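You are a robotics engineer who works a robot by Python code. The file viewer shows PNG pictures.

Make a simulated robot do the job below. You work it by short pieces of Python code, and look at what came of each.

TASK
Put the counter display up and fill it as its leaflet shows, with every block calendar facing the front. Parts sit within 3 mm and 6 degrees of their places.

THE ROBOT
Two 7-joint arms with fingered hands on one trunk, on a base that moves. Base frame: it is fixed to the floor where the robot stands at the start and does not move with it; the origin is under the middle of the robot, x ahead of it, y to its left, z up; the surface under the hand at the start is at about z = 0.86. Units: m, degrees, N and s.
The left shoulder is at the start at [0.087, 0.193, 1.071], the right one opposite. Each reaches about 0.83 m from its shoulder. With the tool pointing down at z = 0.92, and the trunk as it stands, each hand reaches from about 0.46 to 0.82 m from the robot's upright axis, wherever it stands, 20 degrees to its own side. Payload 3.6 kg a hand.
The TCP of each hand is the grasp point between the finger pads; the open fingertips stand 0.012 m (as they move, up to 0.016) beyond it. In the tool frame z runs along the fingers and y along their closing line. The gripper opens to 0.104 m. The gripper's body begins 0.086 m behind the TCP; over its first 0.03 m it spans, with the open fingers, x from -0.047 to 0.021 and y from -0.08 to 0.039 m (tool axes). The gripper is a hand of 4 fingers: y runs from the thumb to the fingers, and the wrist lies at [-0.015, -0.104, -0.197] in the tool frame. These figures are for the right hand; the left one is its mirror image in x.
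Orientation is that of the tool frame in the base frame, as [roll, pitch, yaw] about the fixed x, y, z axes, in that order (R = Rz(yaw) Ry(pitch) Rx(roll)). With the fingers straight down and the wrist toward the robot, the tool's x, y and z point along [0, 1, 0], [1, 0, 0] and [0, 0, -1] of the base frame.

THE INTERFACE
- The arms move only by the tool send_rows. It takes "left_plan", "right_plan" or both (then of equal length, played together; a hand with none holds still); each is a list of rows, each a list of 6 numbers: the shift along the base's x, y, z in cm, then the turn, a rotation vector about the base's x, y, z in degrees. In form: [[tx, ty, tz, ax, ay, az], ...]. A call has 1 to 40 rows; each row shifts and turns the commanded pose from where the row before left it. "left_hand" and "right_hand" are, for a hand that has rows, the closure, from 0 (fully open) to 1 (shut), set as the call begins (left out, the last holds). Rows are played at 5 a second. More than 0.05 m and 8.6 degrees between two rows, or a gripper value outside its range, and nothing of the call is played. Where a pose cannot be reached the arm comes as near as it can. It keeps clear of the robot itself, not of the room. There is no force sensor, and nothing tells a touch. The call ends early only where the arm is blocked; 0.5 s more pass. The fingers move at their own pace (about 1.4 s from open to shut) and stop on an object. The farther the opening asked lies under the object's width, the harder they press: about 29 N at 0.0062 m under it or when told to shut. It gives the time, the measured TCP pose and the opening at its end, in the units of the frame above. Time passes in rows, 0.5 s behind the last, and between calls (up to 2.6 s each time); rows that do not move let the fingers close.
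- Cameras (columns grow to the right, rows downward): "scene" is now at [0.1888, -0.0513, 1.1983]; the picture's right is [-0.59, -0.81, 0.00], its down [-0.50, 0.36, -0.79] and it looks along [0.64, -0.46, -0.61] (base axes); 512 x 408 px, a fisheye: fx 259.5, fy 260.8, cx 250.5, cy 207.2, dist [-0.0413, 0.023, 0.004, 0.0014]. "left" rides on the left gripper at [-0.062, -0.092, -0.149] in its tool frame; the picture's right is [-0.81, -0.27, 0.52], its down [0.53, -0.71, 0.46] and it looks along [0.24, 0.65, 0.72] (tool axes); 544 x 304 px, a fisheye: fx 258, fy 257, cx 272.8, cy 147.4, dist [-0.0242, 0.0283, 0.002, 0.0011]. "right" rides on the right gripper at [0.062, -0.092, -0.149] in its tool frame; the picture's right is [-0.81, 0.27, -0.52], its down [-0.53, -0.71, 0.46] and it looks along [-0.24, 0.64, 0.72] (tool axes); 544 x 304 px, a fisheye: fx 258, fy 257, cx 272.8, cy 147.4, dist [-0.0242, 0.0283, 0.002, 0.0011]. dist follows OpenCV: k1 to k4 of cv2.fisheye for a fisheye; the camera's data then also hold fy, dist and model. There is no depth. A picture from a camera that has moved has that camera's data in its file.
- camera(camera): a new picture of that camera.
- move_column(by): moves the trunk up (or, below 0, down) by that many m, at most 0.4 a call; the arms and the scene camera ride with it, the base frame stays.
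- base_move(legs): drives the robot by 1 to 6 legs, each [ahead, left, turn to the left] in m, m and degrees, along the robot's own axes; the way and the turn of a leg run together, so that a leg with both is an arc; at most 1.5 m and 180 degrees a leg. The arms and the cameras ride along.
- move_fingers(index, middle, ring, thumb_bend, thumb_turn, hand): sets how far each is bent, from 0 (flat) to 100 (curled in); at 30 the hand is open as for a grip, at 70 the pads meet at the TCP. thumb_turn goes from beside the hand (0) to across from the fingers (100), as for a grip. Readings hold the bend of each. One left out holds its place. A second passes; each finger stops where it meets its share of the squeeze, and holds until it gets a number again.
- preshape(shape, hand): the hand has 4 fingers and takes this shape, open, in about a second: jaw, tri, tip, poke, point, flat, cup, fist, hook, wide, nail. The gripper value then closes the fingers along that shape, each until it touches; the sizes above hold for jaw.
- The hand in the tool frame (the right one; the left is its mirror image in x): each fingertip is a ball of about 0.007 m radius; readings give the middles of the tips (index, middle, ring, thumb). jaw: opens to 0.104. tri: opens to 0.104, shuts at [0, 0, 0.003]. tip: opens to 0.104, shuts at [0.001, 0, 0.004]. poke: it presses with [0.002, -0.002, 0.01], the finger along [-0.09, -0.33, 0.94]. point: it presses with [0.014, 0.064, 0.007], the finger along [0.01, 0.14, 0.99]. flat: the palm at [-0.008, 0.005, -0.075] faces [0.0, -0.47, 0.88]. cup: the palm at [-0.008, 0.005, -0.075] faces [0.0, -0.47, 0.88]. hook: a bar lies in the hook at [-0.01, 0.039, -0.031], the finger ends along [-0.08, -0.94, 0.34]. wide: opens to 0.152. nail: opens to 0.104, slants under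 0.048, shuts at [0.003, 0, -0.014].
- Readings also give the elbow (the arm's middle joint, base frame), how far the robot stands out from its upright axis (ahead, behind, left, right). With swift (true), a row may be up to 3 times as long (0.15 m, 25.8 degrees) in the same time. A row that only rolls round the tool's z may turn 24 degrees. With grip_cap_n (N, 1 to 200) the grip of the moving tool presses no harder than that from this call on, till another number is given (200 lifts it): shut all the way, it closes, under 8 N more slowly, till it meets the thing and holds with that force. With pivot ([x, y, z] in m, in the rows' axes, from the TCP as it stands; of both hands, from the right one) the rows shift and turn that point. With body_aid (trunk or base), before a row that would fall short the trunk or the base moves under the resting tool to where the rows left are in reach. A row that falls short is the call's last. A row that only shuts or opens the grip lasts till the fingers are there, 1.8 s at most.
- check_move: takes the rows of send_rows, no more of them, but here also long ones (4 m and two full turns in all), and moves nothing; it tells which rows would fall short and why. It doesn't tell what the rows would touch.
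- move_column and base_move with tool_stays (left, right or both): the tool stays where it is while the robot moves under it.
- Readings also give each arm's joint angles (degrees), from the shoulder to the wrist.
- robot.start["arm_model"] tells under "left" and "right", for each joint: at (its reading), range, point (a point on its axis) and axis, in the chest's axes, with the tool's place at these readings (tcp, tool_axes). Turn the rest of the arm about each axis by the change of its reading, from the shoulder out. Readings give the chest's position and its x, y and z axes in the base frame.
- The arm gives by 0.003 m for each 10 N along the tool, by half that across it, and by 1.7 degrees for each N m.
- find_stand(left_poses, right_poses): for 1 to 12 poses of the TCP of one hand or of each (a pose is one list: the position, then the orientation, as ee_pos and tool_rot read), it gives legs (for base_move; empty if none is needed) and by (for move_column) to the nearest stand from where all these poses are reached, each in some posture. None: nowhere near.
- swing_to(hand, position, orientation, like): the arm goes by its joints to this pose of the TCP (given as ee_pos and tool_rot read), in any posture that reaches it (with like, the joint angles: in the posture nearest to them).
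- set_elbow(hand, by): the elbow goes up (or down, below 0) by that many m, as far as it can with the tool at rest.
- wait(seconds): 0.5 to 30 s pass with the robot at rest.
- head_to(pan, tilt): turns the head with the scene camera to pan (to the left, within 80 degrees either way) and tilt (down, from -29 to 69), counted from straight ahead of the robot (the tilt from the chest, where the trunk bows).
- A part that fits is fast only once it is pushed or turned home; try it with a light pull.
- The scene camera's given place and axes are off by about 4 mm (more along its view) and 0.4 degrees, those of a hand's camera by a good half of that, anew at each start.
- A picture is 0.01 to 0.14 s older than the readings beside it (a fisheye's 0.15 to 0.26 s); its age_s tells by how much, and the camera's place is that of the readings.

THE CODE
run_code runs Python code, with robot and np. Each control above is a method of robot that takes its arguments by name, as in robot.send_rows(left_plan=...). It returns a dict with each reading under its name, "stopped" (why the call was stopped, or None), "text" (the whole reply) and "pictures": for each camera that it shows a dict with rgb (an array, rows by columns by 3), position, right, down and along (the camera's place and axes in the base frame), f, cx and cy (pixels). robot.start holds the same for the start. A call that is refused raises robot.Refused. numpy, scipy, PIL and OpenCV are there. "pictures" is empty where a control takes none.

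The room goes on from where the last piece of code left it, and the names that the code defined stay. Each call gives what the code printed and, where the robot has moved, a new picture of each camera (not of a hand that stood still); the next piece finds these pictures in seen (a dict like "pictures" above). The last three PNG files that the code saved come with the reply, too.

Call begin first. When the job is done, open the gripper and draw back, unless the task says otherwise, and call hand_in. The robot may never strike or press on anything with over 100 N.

Request:
begin()

```text
The code runs in /workdir/runs/start0.
clock: 0.0
left_ee_pos: [0.4648, 0.2302, 1.1259]
left_tool_rot: [-179.9, 0.0, 90.0]
left_gripper_width: 0.1037
left_shape: jaw
left_bend: [30.0, 30.0, 30.0, 30.0, 97.0]
left_fingertips: [[-0.0062, 0.058, 0.0026], [0.0111, 0.0589, 0.0048], [0.028, 0.0605, -0.0002], [-0.0008, -0.0593, 0.0016]]
left_joint angles: [131.2, 53.8, -44.6, 114.3, 81.5, -115.2, 51.6]
left_elbow: [0.2815, 0.4293, 1.1174]
right_ee_pos: [0.4293, -0.5116, 1.0702]
right_tool_rot: [-180.0, 0.0, 90.0]
right_gripper_width: 0.1037
right_shape: jaw
right_bend: [30.0, 30.0, 30.0, 30.0, 97.0]
right_fingertips: [[0.0065, 0.0576, 0.0028], [-0.0114, 0.0587, 0.0037], [-0.0283, 0.0596, 0.0004], [-0.0004, -0.0586, 0.0019]]
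right_joint angles: [71.5, 105.4, -14.1, 93.1, 105.1, -75.8, -0.7]
right_elbow: [0.0647, -0.4951, 1.1471]
trunk travel left (down, up): [-0.3, 0.236]
robot x, y, heading: [0.0003, 0.0004, -0.1]
stands out: [0.541, 0.284, 0.51, 0.585]
chest position: [0.0699, -0.0, 1.0807]
chest axes: [[0.8266, 0.0, -0.5628], [0.0, 1.0, 0.0], [0.5628, 0.0, 0.8266]]
head pan, tilt: [-35.9, 37.8]
at 0 s; pictures: scene, right, left
```

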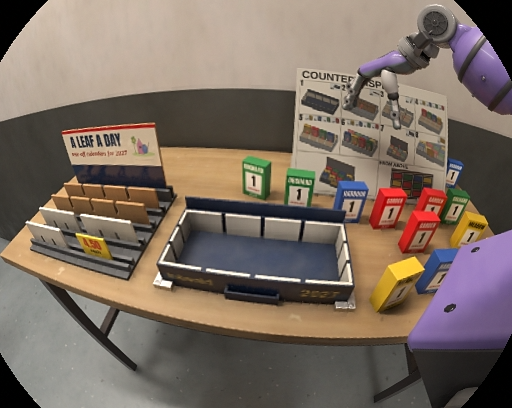

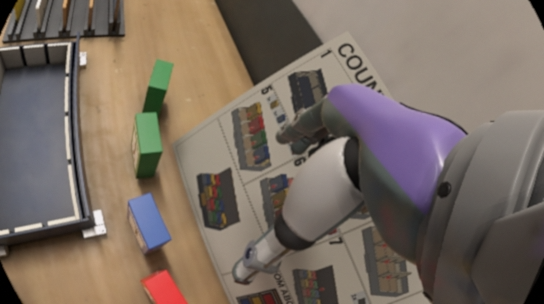

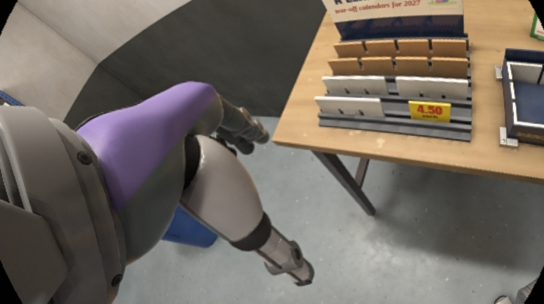

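```python
import numpy as np, cv2, os
from PIL import Image
print(robot.start.keys())
for k,v in robot.start.items():
    if k not in ('pictures',):
        print(k, ':', str(v)[:1500])
for c,p in robot.start['pictures'].items():
    print(c, {k:(v if k!='rgb' else v.shape) for k,v in p.items()})
im=robot.start['pictures']['scene']['rgb']
Image.fromarray(im).resize((1536,1224),Image.LANCZOS).save('s0.png')
print(os.getcwd(), os.listdir('.'))
```

```text
dict_keys(['stopped', 'text', 'clock', 'left_ee_pos', 'left_tool_rot', 'left_gripper_width', 'left_shape', 'left_bend', 'left_fingertips', 'left_joint angles', 'left_elbow', 'right_ee_pos', 'right_tool_rot', 'right_gripper_width', 'right_shape', 'right_bend', 'right_fingertips', 'right_joint angles', 'right_elbow', 'trunk travel left (down, up)', 'robot x, y, heading', 'stands out', 'chest position', 'chest axes', 'head pan, tilt', 'pictures', 'arm_model'])
stopped : None
text : clock: 0.0
left_ee_pos: [0.4648, 0.2302, 1.1259]
left_tool_rot: [-179.9, 0.0, 90.0]
left_gripper_width: 0.1037
left_shape: jaw
left_bend: [30.0, 30.0, 30.0, 30.0, 97.0]
left_fingertips: [[-0.0062, 0.058, 0.0026], [0.0111, 0.0589, 0.0048], [0.028, 0.0605, -0.0002], [-0.0008, -0.0593, 0.0016]]
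left_joint angles: [131.2, 53.8, -44.6, 114.3, 81.5, -115.2, 51.6]
left_elbow: [0.2815, 0.4293, 1.1174]
right_ee_pos: [0.4293, -0.5116, 1.0702]
right_tool_rot: [-180.0, 0.0, 90.0]
right_gripper_width: 0.1037
right_shape: jaw
right_bend: [30.0, 30.0, 30.0, 30.0, 97.0]
right_fingertips: [[0.0065, 0.0576, 0.0028], [-0.0114, 0.0587, 0.0037], [-0.0283, 0.0596, 0.0004], [-0.0004, -0.0586, 0.0019]]
right_joint angles: [71.5, 105.4, -14.1, 93.1, 105.1, -75.8, -0.7]
right_elbow: [0.0647, -0.4951, 1.1471]
trunk travel left (down, up): [-0.3, 0.236]
robot x, y, heading: [0.0003, 0.0004, -0.1]
stands out: [0.541, 0.284, 0.51, 0.585]
chest position: [0.0699, -0.0, 1.0807]
chest axes: [[0.8266, 0.0, -0.5628], [0.0, 1.0, 0.0], [0.5628, 0.0, 0.8266]]
head pan, tilt: [-35.9, 37.8]
clock : 0.0
left_ee_pos : [0.4648, 0.2302, 1.1259]
left_tool_rot : [-179.9, 0.0, 90.0]
left_gripper_width : 0.1037
left_shape : jaw
left_bend : [30.0, 30.0, 30.0, 30.0, 97.0]
left_fingertips : [[-0.0062, 0.058, 0.0026], [0.0111, 0.0589, 0.0048], [0.028, 0.0605, -0.0002], [-0.0008, -0.0593, 0.0016]]
left_joint angles : [131.2, 53.8, -44.6, 114.3, 81.5, -115.2, 51.6]
left_elbow : [0.2815, 0.4293, 1.1174]
right_ee_pos : [0.4293, -0.5116, 1.0702]
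right_tool_rot : [-180.0, 0.0, 90.0]
right_gripper_width : 0.1037
right_shape : jaw
right_bend : [30.0, 30.0, 30.0, 30.0, 97.0]
right_fingertips : [[0.0065, 0.0576, 0.0028], [-0.0114, 0.0587, 0.0037], [-0.0283, 0.0596, 0.0004], [-0.0004, -0.0586, 0.0019]]
right_joint angles : [71.5, 105.4, -14.1, 93.1, 105.1, -75.8, -0.7]
right_elbow : [0.0647, -0.4951, 1.1471]
trunk travel left (down, up) : [-0.3, 0.236]
robot x, y, heading : [0.0003, 0.0004, -0.1]
stands out : [0.541, 0.284, 0.51, 0.585]
chest position : [0.0699, -0.0, 1.0807]
chest axes : [[0.8266, 0.0, -0.5628], [0.0, 1.0, 0.0], [0.5628, 0.0, 0.8266]]
head pan, tilt : [-35.9, 37.8]
arm_model : {'left': {'at': [131.21, 53.83, -44.56, 114.27, 81.53, -115.17, 51.56], 'range': [[-66.0, 170.0], [-23.0, 147.0], [-147.0, 147.0], [2.0, 144.0], [-164.0, 164.0], [-115.0, 115.0], [-172.0, 172.0]], 'point': [[0.02, 0.1246, 0.0], [0.02, 0.1926, 0.0], [0.0616, 0.2682, 0.0364], [0.1573, 0.4324, 0.1478], [0.1481, 0.3835, 0.2307], [0.1047, 0.2446, 0.3617], [0.1567, 0.2446, 0.3441]], 'axis': [[0.0, -1.0, 0.0], [-0.6588, 0.0, 0.7523], [-0.444, -0.8072, -0.3888], [0.895, -0.4205, -0.149], [0.2219, 0.7094, -0.669], [-0.251, -0.6214, -0.7422], [-0.9471, -0.0006, 0.3209]], 'slides': [False, False, False, False, False, False, False], 'tcp': [0.3021, 0.2297, 0.2576], 'tool_axes': [[-0.0005, 1.0, 0.0005], [0.8263, 0.0001, 0.5633], [0.5633, 0.0007, -0.8263]]}, 'right': {'at': [71.52, 105.44, -14.12, 93.12, 105.12, -75.82, -0.71], 'range': [[-66.0, 170.0], [-23.0, 147.0], [-147.0, 147.0], [2.0, 144.0], [-164.0, 164.0], [-115.0, 115.0], [-172.0, 172.0]], 'point': [[0.02, -0.1246, 0.0], [0.02, -0.1926, 0.0], [-0.0036, -0.2828, 0.0079], [-0.0433, -0.4952, 0.051], [0.0002, -0.5246, 0.1321], [0.1067, -0.527, 0.2965], [0.1587, -0.527, 0.2789]], 'axis':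 [[0.0, -1.0, 0.0], [-0.317, 0.0, -0.9484], [-0.2526, -0.9639, 0.0844], [-0.8092, 0.2583, 0.5277], [0.5434, -0.0124, 0.8394], [-0.0044, -0.9999, -0.0118], [0.947, -0.0004, -0.3213]], 'slides': [False, False, False, False, False, False, False], 'tcp': [0.304, -0.512, 0.1923], 'tool_axes': [[0.0005, 1.0, 0.0002], [0.8265, -0.0005, 0.5629], [0.5629, -0.0
scene {'position': array([ 0.1888, -0.0513,  1.1983]), 'right': array([-0.5869, -0.8097,  0.    ]), 'down': array([-0.496 ,  0.3595, -0.7904]), 'along': array([ 0.64  , -0.4639, -0.6126]), 'f': 259.5, 'cx': 250.5, 'cy': 207.2, 'fy': 260.8, 'dist': array([-0.0413,  0.023 ,  0.004 ,  0.0014]), 'model': 'fisheye', 'age_s': 0.192, 'rgb': (408, 512, 3)}
right {'position': array([ 0.3375, -0.4505,  1.2167]), 'right': array([ 0.2746, -0.8098,  0.5184]), 'down': array([-0.7135, -0.5331, -0.4548]), 'along': array([ 0.6447, -0.2449, -0.7241]), 'f': 258.0, 'cx': 272.8, 'cy': 147.4, 'fy': 257.0, 'dist': array([-0.0242,  0.0283,  0.002 ,  0.0011]), 'model': 'fisheye', 'age_s': 0.234, 'rgb': (304, 544, 3)}
left {'position': array([0.374 , 0.1683, 1.2746]), 'right': array([-0.2753, -0.8091, -0.5192]), 'down': array([-0.7128,  0.5342, -0.4546]), 'along': array([ 0.6452,  0.2448, -0.7237]), 'f': 258.0, 'cx': 272.8, 'cy': 147.4, 'fy': 257.0, 'dist': array([-0.0242,  0.0283,  0.002 ,  0.0011]), 'model': 'fisheye', 'age_s': 0.178, 'rgb': (304, 544, 3)}
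/workdir/runs/start0 ['now.json', '.link', 's0.png', '.new', '.mark', '.shown', 'printed.txt', 'pics']
at 0 s; pictures: s0.png
```

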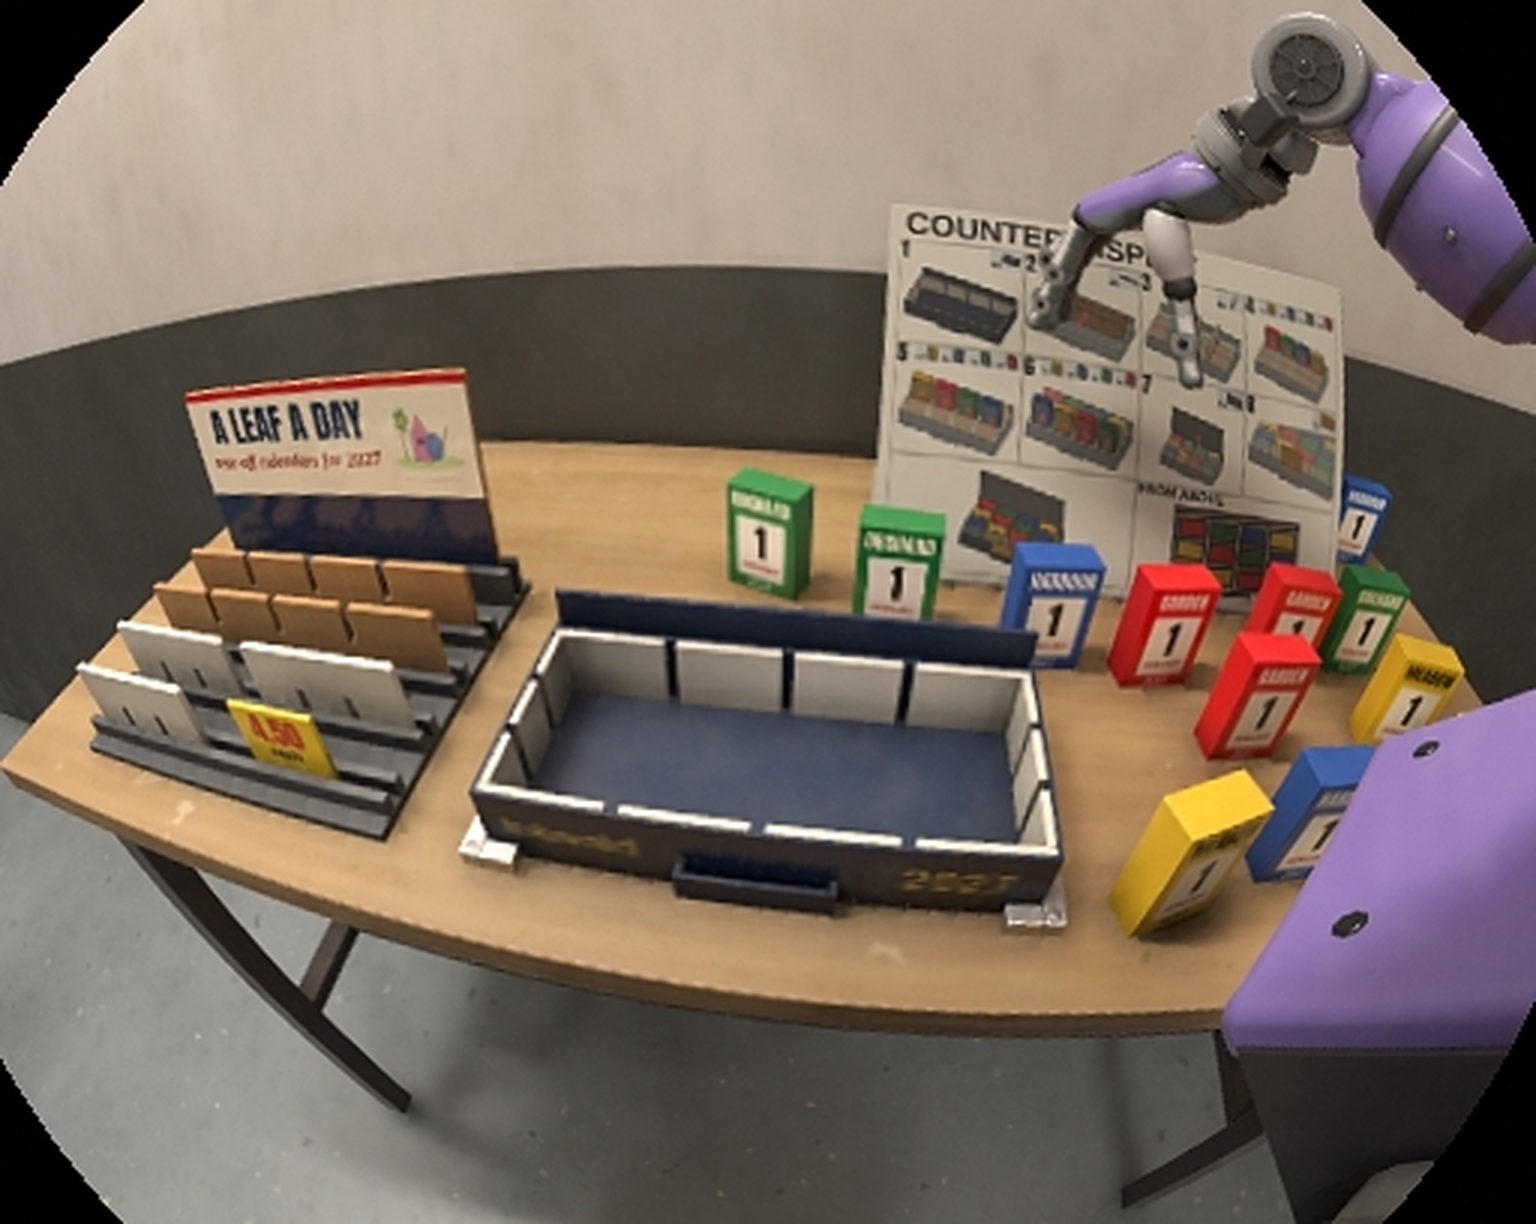

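```python
import pickle, time
from scipy.spatial.transform import Rotation as Rot
from scipy.optimize import least_squares
np.set_printoptions(precision=4, suppress=True, linewidth=160)
def camR(p): # columns right, down, along
    M=np.array([p['right'],p['down'],p['along']]).T
    u,s,vt=np.linalg.svd(M); return u@vt
def proj(p,X):
    X=np.atleast_2d(np.array(X,float)); c=(X-p['position'])@camR(p)
    r=np.hypot(c[:,0],c[:,1]); th=np.arctan2(r,c[:,2]); k=p['dist']
    td=th*(1+k[0]*th**2+k[1]*th**4+k[2]*th**6+k[3]*th**8)
    s=td/np.maximum(r,1e-12)
    return np.stack([p['f']*c[:,0]*s+p['cx'],p['fy']*c[:,1]*s+p['cy']],1)
def ray(p,uv):
    uv=np.atleast_2d(np.array(uv,float)); x=(uv[:,0]-p['cx'])/p['f']; y=(uv[:,1]-p['cy'])/p['fy']
    td=np.hypot(x,y); th=td.copy(); k=p['dist']
    for _ in range(12):
        f=th*(1+k[0]*th**2+k[1]*th**4+k[2]*th**6+k[3]*th**8)-td
        d=1+3*k[0]*th**2+5*k[1]*th**4+7*k[2]*th**6+9*k[3]*th**8
        th=th-f/d
    s=np.sin(th)/np.maximum(td,1e-12)
    c=np.stack([x*s,y*s,np.cos(th)],1)
    return c@camR(p).T
def onz(p,uv,z):
    d=ray(p,uv); t=(z-p['position'][2])/d[:,2]
    return p['position']+d*t[:,None]
def onplane(p,uv,P0,n):
    d=ray(p,uv); n=np.array(n,float); t=((np.array(P0)-p['position'])@n)/(d@n)
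    return p['position']+d*t[:,None]
def tri(obs):
    A=np.zeros((3,3)); b=np.zeros(3)
    for p,uv in obs:
        d=ray(p,uv)[0]; M=np.eye(3)-np.outer(d,d); A+=M; b+=M@p['position']
    X=np.linalg.solve(A,b)
    return X,[np.round(proj(p,X)[0]-np.array(uv),1) for p,uv in obs]
def crop(p,box=None,s=4,name='c.png',grid=True,pts=None):
    im=p['rgb'] if isinstance(p,dict) else p
    if box is None: box=(0,0,im.shape[1],im.shape[0])
    x0,y0,x1,y1=[int(v) for v in box]; x0=max(x0,0); y0=max(y0,0); x1=min(x1,im.shape[1]); y1=min(y1,im.shape[0])
    o=cv2.resize(np.ascontiguousarray(im[y0:y1,x0:x1]),None,fx=s,fy=s,interpolation=cv2.INTER_CUBIC)
    if grid:
        st=10 if s>=5 else 20
        for x in range((x0+st-1)//st*st,x1,st):
            X=int((x-x0+.5)*s); cv2.line(o,(X,0),(X,8),(255,255,0),1); cv2.putText(o,str(x),(X-12,20),0,0.38,(255,255,0),1)
        for y in range((y0+st-1)//st*st,y1,st):
            Y=int((y-y0+.5)*s); cv2.line(o,(0,Y),(8,Y),(255,255,0),1); cv2.putText(o,str(y),(10,Y+4),0,0.38,(255,255,0),1)
    if pts is not None:
        for u,v in pts:
            cv2.drawMarker(o,(int(round((u-x0+.5)*s-.5)),int(round((v-y0+.5)*s-.5))),(255,0,255),cv2.MARKER_CROSS,9,1)
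    if name: Image.fromarray(o).save(name)
    return o
PICS={}
PICS['s0']=robot.start['pictures']['scene'];PICS['r0']=robot.start['pictures']['right'];PICS['l0']=robot.start['pictures']['left']
p=PICS['s0']
for n,uv in dict(trayFL=(487,850),trayFR=(1050,915),rackFL=(92,748),rackFR=(385,838),rackBR=(530,590),tabFL=(5,765),tabF=(900,1008),tabBack=(700,450),leafL=(875,570),leafR=(1330,610),green1=(760,595),yel=(1140,935),blue=(1360,560)).items():
    print(n,onz(p,np.array(uv)/3-1/3,0.86))
print(robot.start['arm_model']['right'])
crop(PICS['r0'],s=3,name='r0.png');crop(PICS['l0'],s=3,name='l0.png')
```

```text
trayFL [[ 0.464  -0.0717  0.86  ]]
trayFR [[ 0.2536 -0.2879  0.86  ]]
rackFL [[0.7131 0.1946 0.86  ]]
rackFR [[ 0.5036 -0.0203  0.86  ]]
rackBR [[ 0.6767 -0.1919  0.86  ]]
tabFL [[0.7459 0.2928 0.86  ]]
tabF [[ 0.2671 -0.1925  0.86  ]]
tabBack [[ 0.8052 -0.432   0.86  ]]
leafL [[ 0.5401 -0.4249  0.86  ]]
leafR [[ 0.2454 -0.7492  0.86  ]]
green1 [[ 0.5659 -0.3316  0.86  ]]
yel [[ 0.2095 -0.3158  0.86  ]]
blue [[ 0.249  -0.8974  0.86  ]]
{'at': [71.52, 105.44, -14.12, 93.12, 105.12, -75.82, -0.71], 'range': [[-66.0, 170.0], [-23.0, 147.0], [-147.0, 147.0], [2.0, 144.0], [-164.0, 164.0], [-115.0, 115.0], [-172.0, 172.0]], 'point': [[0.02, -0.1246, 0.0], [0.02, -0.1926, 0.0], [-0.0036, -0.2828, 0.0079], [-0.0433, -0.4952, 0.051], [0.0002, -0.5246, 0.1321], [0.1067, -0.527, 0.2965], [0.1587, -0.527, 0.2789]], 'axis': [[0.0, -1.0, 0.0], [-0.317, 0.0, -0.9484], [-0.2526, -0.9639, 0.0844], [-0.8092, 0.2583, 0.5277], [0.5434, -0.0124, 0.8394], [-0.0044, -0.9999, -0.0118], [0.947, -0.0004, -0.3213]], 'slides': [False, False, False, False, False, False, False], 'tcp': [0.304, -0.512, 0.1923], 'tool_axes': [[0.0005, 1.0, 0.0002], [0.8265, -0.0005, 0.5629], [0.5629, -0.0001, -0.8265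]]}
at 0 s; pictures: r0.png, l0.png
```

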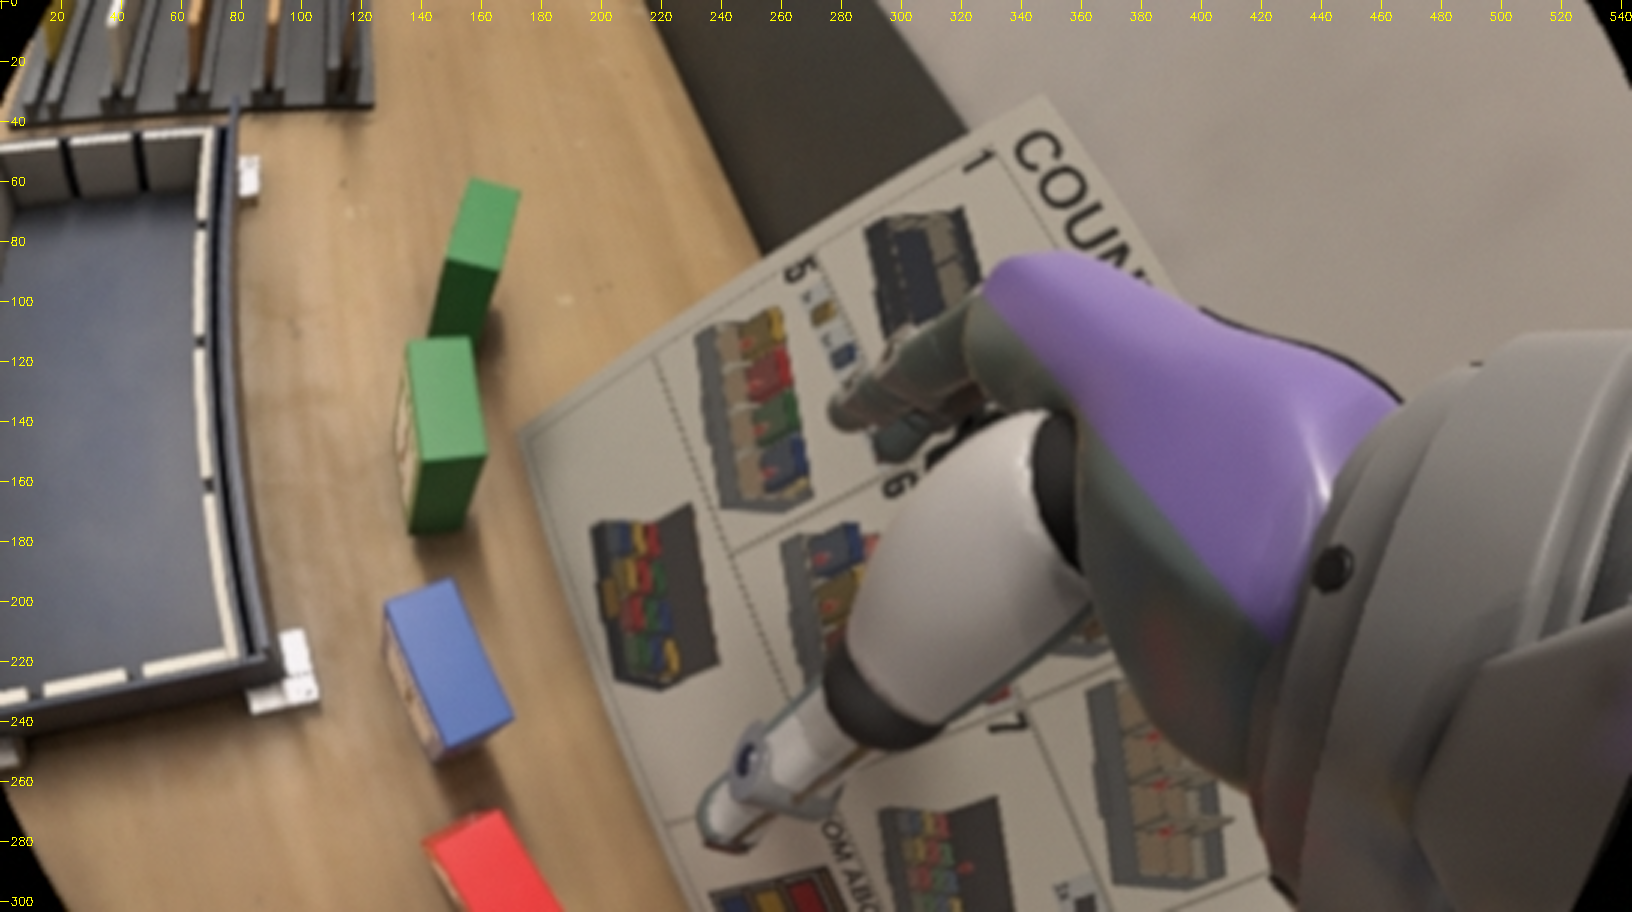

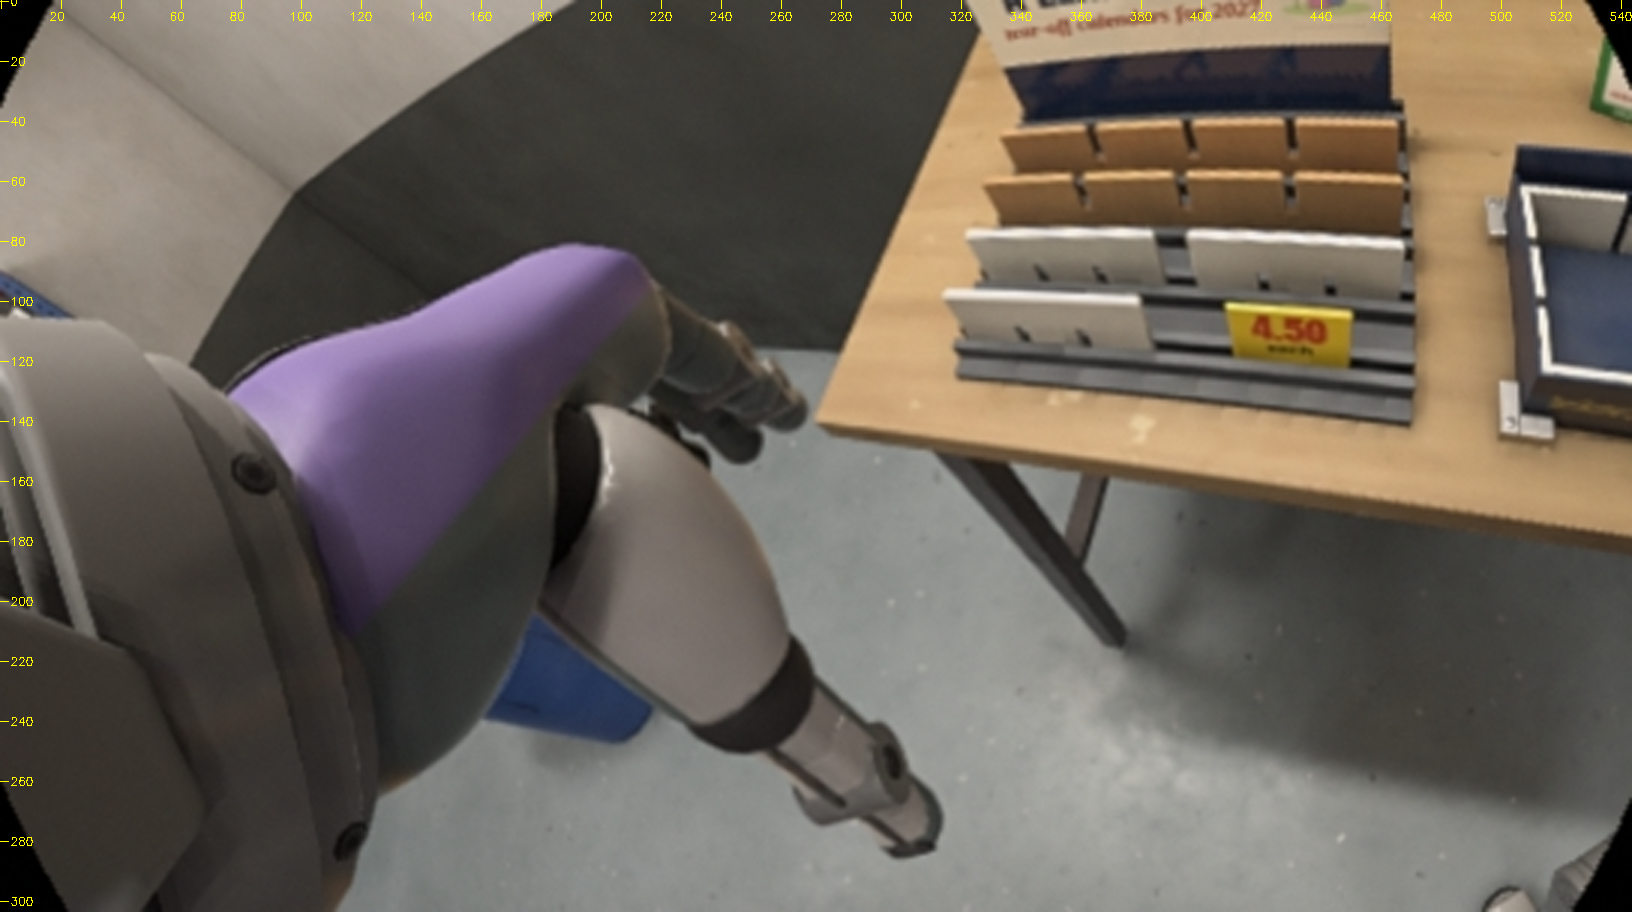

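```python
def c3(*uv): return np.array(uv)/3-1/3
print(tri([(PICS['s0'],c3(891,204)),(PICS['r0'],c3(1043,95))]))
print(onz(PICS['r0'],c3(520,432),0.86), onz(PICS['r0'],c3(690,905),0.86))
print('green top', tri([(PICS['s0'],c3(726,485)),(PICS['r0'],c3(470,178))]), tri([(PICS['s0'],c3(797,495)),(PICS['r0'],c3(445,256))]))
print('rackFR', tri([(PICS['s0'],c3(385,838)),(PICS['l0'],c3(1410,425))]))
print('tabFL', tri([(PICS['s0'],c3(3,765)),(PICS['l0'],c3(818,423))]))
print('header', tri([(PICS['s0'],c3(557,590)),(PICS['l0'],c3(1518,146))]))
ST=dict(robot.start)
def Rrpy(r): return Rot.from_euler('xyz',r,degrees=True).as_matrix()
def rpy(R): return Rot.from_matrix(R).as_euler('xyz',degrees=True)
def Rx(a): return Rot.from_euler('x',a,degrees=True).as_matrix()
def Ry(a): return Rot.from_euler('y',a,degrees=True).as_matrix()
def Rz(a): return Rot.from_euler('z',a,degrees=True).as_matrix()
def upd(r):
    for k,v in r.items():
        if k!='pictures': ST[k]=v
    if r.get('stopped'): print('STOPPED:',r['stopped'])
    return r
def pose(h): return np.array(ST[h+'_ee_pos'],float),Rrpy(ST[h+'_tool_rot'])
r=robot.check_move(right_plan=[[-5,3,8,0,0,0]])
print(r)
```

```text
(array([ 0.641 , -0.5164,  1.1257]), [array([0. , 0.1]), array([ 0.1, -0.1])])
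[[ 0.5461 -0.4143  0.86  ]] [[ 0.3674 -0.5938  0.86  ]]
green top (array([ 0.5998, -0.3245,  0.9415]), [array([-0.6, -0.8]), array([-0.4,  1.3])]) (array([ 0.5474, -0.3479,  0.9477]), [array([-0.2, -0.2]), array([-0.1,  0.5])])
rackFR (array([ 0.5121, -0.0211,  0.8535]), [array([ 0.3, -1.2]), array([-0.2,  1.3])])
tabFL (array([0.7729, 0.3094, 0.8459]), [array([ 0.2, -0.6]), array([-0.1,  0.8])])
header (array([ 0.5799, -0.1825,  0.9214]), [array([ 0.2, -1. ]), array([-0.1,  1. ])])
{'stopped': None, 'text': 'every row is in reach\nright fingertips at the last pose, as now bent (base frame): [[0.438, -0.476, 1.147], [0.439, -0.493, 1.146], [0.439, -0.51, 1.15], [0.321, -0.482, 1.148]]', 'every row is in reach': '', 'right fingertips at the last pose, as now bent (base frame)': [[0.438, -0.476, 1.147], [0.439, -0.493, 1.146], [0.439, -0.51, 1.15], [0.321, -0.482, 1.148]], 'pictures': {}}
at 0 s; pictures: scene
```

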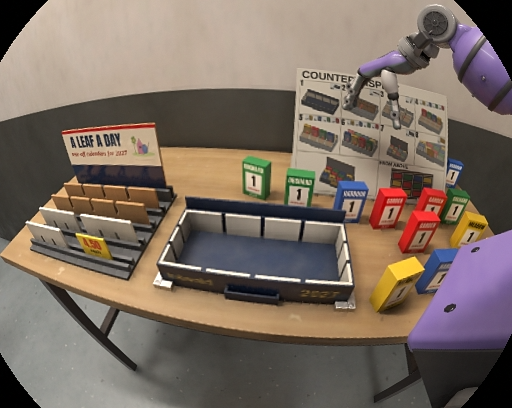

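```python
CMD={h:pose(h) for h in ('left','right')}
def resync(h=None):
    for k in ([h] if h else ['left','right']): CMD[k]=pose(k)
def mkrows(p0,R0,p1,R1,step=0.03,astep=6,n=None):
    d=np.array(p1)-p0; rv=Rot.from_matrix(R1@R0.T).as_rotvec(degrees=True)
    if n is None: n=max(1,int(np.ceil(max(np.linalg.norm(d)/step,np.linalg.norm(rv)/astep)-1e-9)))
    return [list(map(float,np.r_[d*100/n,rv/n]))]*n
LAST={}
def go(h,p=None,R=None,step=0.03,astep=6,grip=None,n=None,cap=None,quiet=False,extra=0,**kw):
    p0,R0=CMD[h]
    p=p0 if p is None else np.array(p,float); R=R0 if R is None else R
    rows=mkrows(p0,R0,p,R,step,astep,n)+[[0]*6]*extra
    while rows:
        a={h+'_plan':rows[:40]}; rows=rows[40:]
        if grip is not None: a[h+'_hand']=grip
        if cap is not None: a['grip_cap_n']=cap
        r=upd(robot.send_rows(**a,**kw))
        if r.get('stopped'): break
    LAST.update(r['pictures'])
    CMD[h]=(p.copy(),R.copy())
    pm,Rm=pose(h)
    e=(pm-p)*1000; ea=Rot.from_matrix(Rm@R.T).as_rotvec(degrees=True)
    if not quiet or r.get('stopped'): print(h,'at',pm,'err mm',np.round(e,1),'deg',np.round(ea,1),'w',ST[h+'_gripper_width'],'t',ST['clock'])
    if r.get('stopped'): print(r['text'][:600]); resync(h)
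    return r
def chk(h,p,R,step=0.04,astep=8):
    p0,R0=CMD[h]
    rows=mkrows(p0,R0,np.array(p,float),R,step,astep)
    if len(rows)>40: rows=mkrows(p0,R0,np.array(p,float),R,n=40)
    r=robot.check_move(**{h+'_plan':rows}); return r['text']
def cam(c,key=None):
    r=robot.camera(camera=c); p=r['pictures'][c]; LAST[c]=p
    if key: PICS[key]=p
    return p
p,R=CMD['right']
print(chk('right',[0.30,-0.55,1.25],R))
r=go('right',[0.30,-0.55,1.25],R)
print(r['text'])
r=upd(robot.head_to(pan=-62,tilt=20))
p=cam('scene','s1'); crop(p,(130,80,400,330),s=5,name='a.png',grid=False)
```

```text
every row is in reach
right fingertips at the last pose, as now bent (base frame): [[0.358, -0.544, 1.247], [0.359, -0.561, 1.246], [0.359, -0.578, 1.25], [0.241, -0.55, 1.248]]
right at [ 0.2993 -0.5502  1.2494] err mm [-0.7 -0.2 -0.6] deg [0. 0. 0.] w 0.1038 t 2.1
clock: 2.1
left_ee_pos: [0.4648, 0.2303, 1.1259]
left_tool_rot: [-179.9, 0.0, 90.0]
left_gripper_width: 0.1037
left_shape: jaw
left_bend: [30.0, 30.0, 30.0, 30.0, 97.0]
left_fingertips: [[-0.0062, 0.058, 0.0026], [0.0111, 0.0589, 0.0048], [0.028, 0.0605, -0.0002], [-0.0008, -0.0593, 0.0016]]
left_joint angles: [131.2, 53.8, -44.6, 114.3, 81.5, -115.2, 51.6]
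left_elbow: [0.2809, 0.4315, 1.1134]
right_ee_pos: [0.2993, -0.5502, 1.2494]
right_tool_rot: [-180.0, 0.0, 90.0]
right_gripper_width: 0.1038
right_shape: jaw
right_bend: [30.0, 30.0, 30.0, 30.0, 97.0]
right_fingertips: [[0.0065, 0.0576, 0.0028], [-0.0114, 0.0587, 0.0037], [-0.0283, 0.0596, 0.0004], [-0.0004, -0.0586, 0.0019]]
right_joint angles: [62.2, 122.6, 7.4, 63.8, 120.6, -101.1, -18.3]
right_elbow: [0.0314, -0.4536, 1.2368]
right joints allow a turn about the tool's z of: [120.0, -30.0]
trunk travel left (down, up): [-0.3, 0.236]
robot x, y, heading: [0.0003, 0.0004, -0.1]
stands out: [0.541, 0.284, 0.51, 0.614]
chest position: [0.0699, -0.0, 1.0807]
chest axes: [[0.8266, 0.0001, -0.5628], [0.0, 1.0, 0.0], [0.5628, 0.0, 0.8266]]
head pan, tilt: [-35.9, 37.8]
at 3 s; pictures: scene, right, a.png
```

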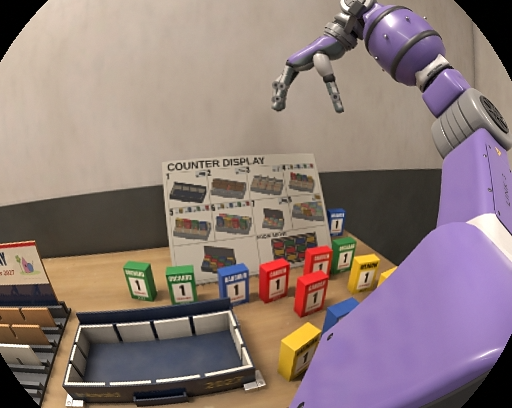

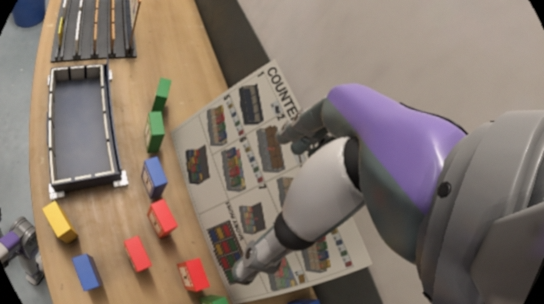

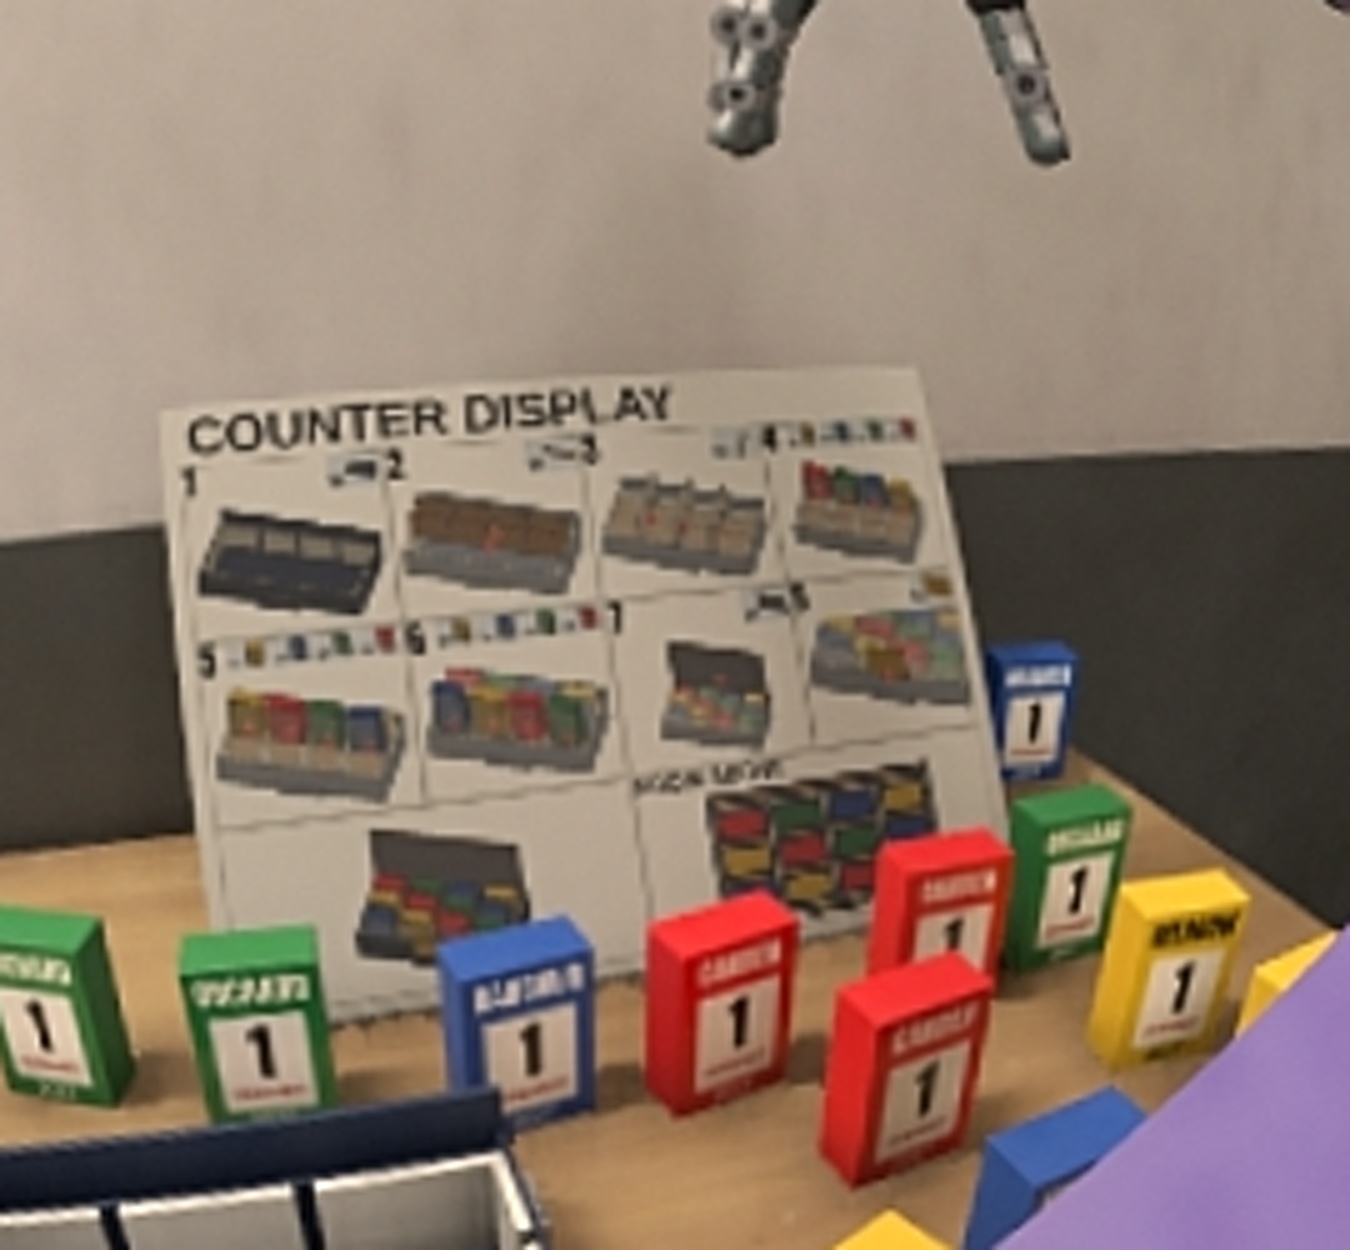

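```python
ims=[]
for pan,tilt in [(-20,69),(45,55),(80,30),(0,35)]:
    upd(robot.head_to(pan=pan,tilt=tilt)); p=cam('scene',f's_{pan}_{tilt}'); ims.append(p['rgb'])
Image.fromarray(np.vstack([np.hstack(ims[:2]),np.hstack(ims[2:])])).resize((1536,1224),Image.LANCZOS).save('a.png')
```

```text
at 10 s; pictures: scene, a.png
```

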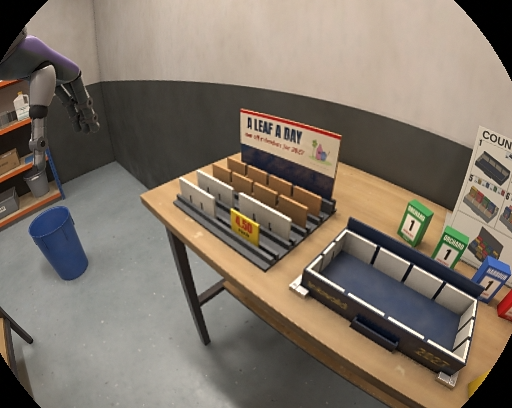

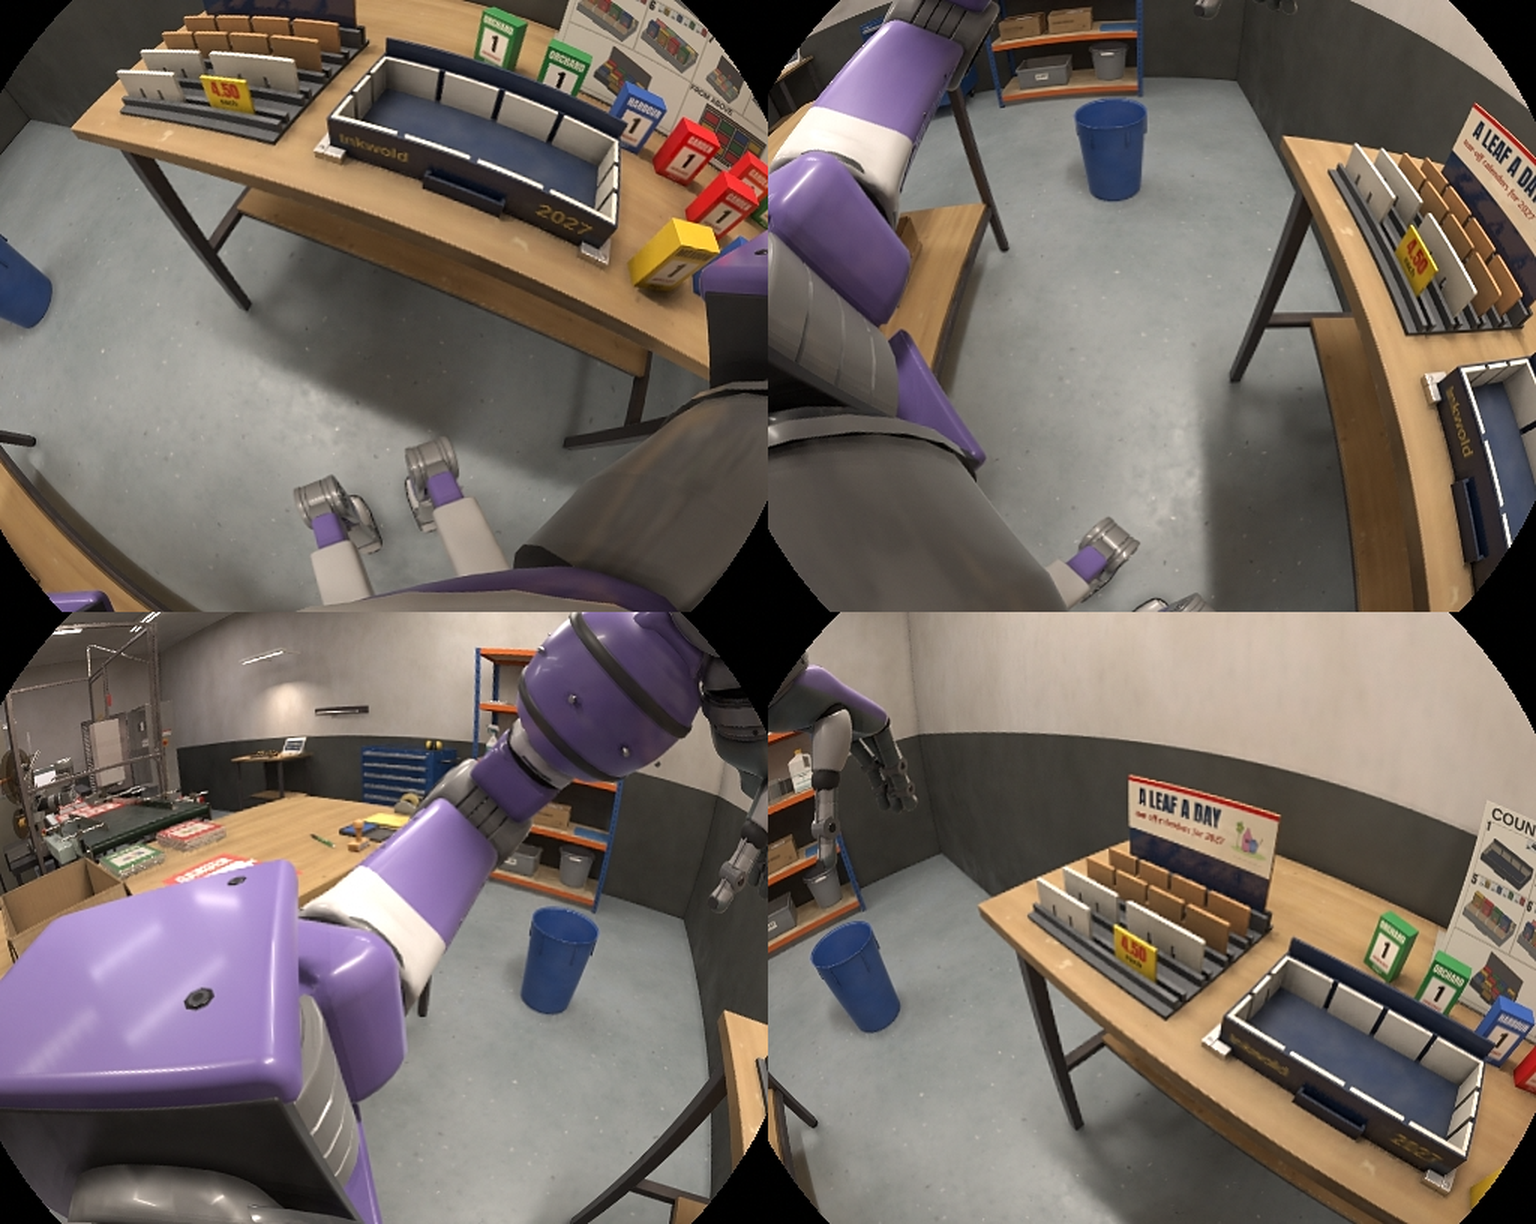

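```python
def toT0(P): 
    P=np.atleast_2d(P); return P@Rz(-45)
print('leg',toT0(onz(PICS['s_45_55'],np.array([1005-768,250])/1.5,0)))
print('top edge',toT0(onz(PICS['s_80_30'],np.array([[300,905-612],[370,865-612]])/1.5,0.855)))
print('our legs',toT0(onz(PICS['s_-20_69'],np.array([[245,307],[567,443]])/1.5,0)))
print('feet',toT0(onz(PICS['s_-20_69'],np.array([[320,490],[430,450]])/1.5,0.3)))
print('other leg',toT0(onz(PICS['s_-20_69'],np.array([[33,440]])/1.5,0.)))
print('shelf',toT0(onz(PICS['s_45_55'],np.array([[990-768,208],[945-768,380]])/1.5,0.2)))
print('table edge',toT0(onz(PICS['s_-20_69'],np.array([[75,130],[400,232],[700,362]])/1.5,0.855)))
crop(PICS['s_-20_69'],(200,20,450,190),s=6,name='a.png')
crop(PICS['s_0_35'],(160,90,360,280),s=6,name='b.png')
```

```text
leg [[-0.5303  1.3072  0.    ]]
top edge [[-0.4866  0.6304  0.855 ]
 [-0.4959  0.8834  0.855 ]]
our legs [[ 0.3725  0.701   0.    ]
 [ 0.3932 -0.4484  0.    ]]
feet [[0.0114 0.1832 0.3   ]
 [0.1942 0.0042 0.3   ]]
other leg [[-0.5384  1.3126  0.    ]]
shelf [[-0.5607  1.3632  0.2   ]
 [-0.5162  0.5862  0.2   ]]
table edge [[ 0.3209  0.7351  0.855 ]
 [ 0.3223  0.1698  0.855 ]
 [ 0.3355 -0.1823  0.855 ]]
at 10 s; pictures: a.png, b.png
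```

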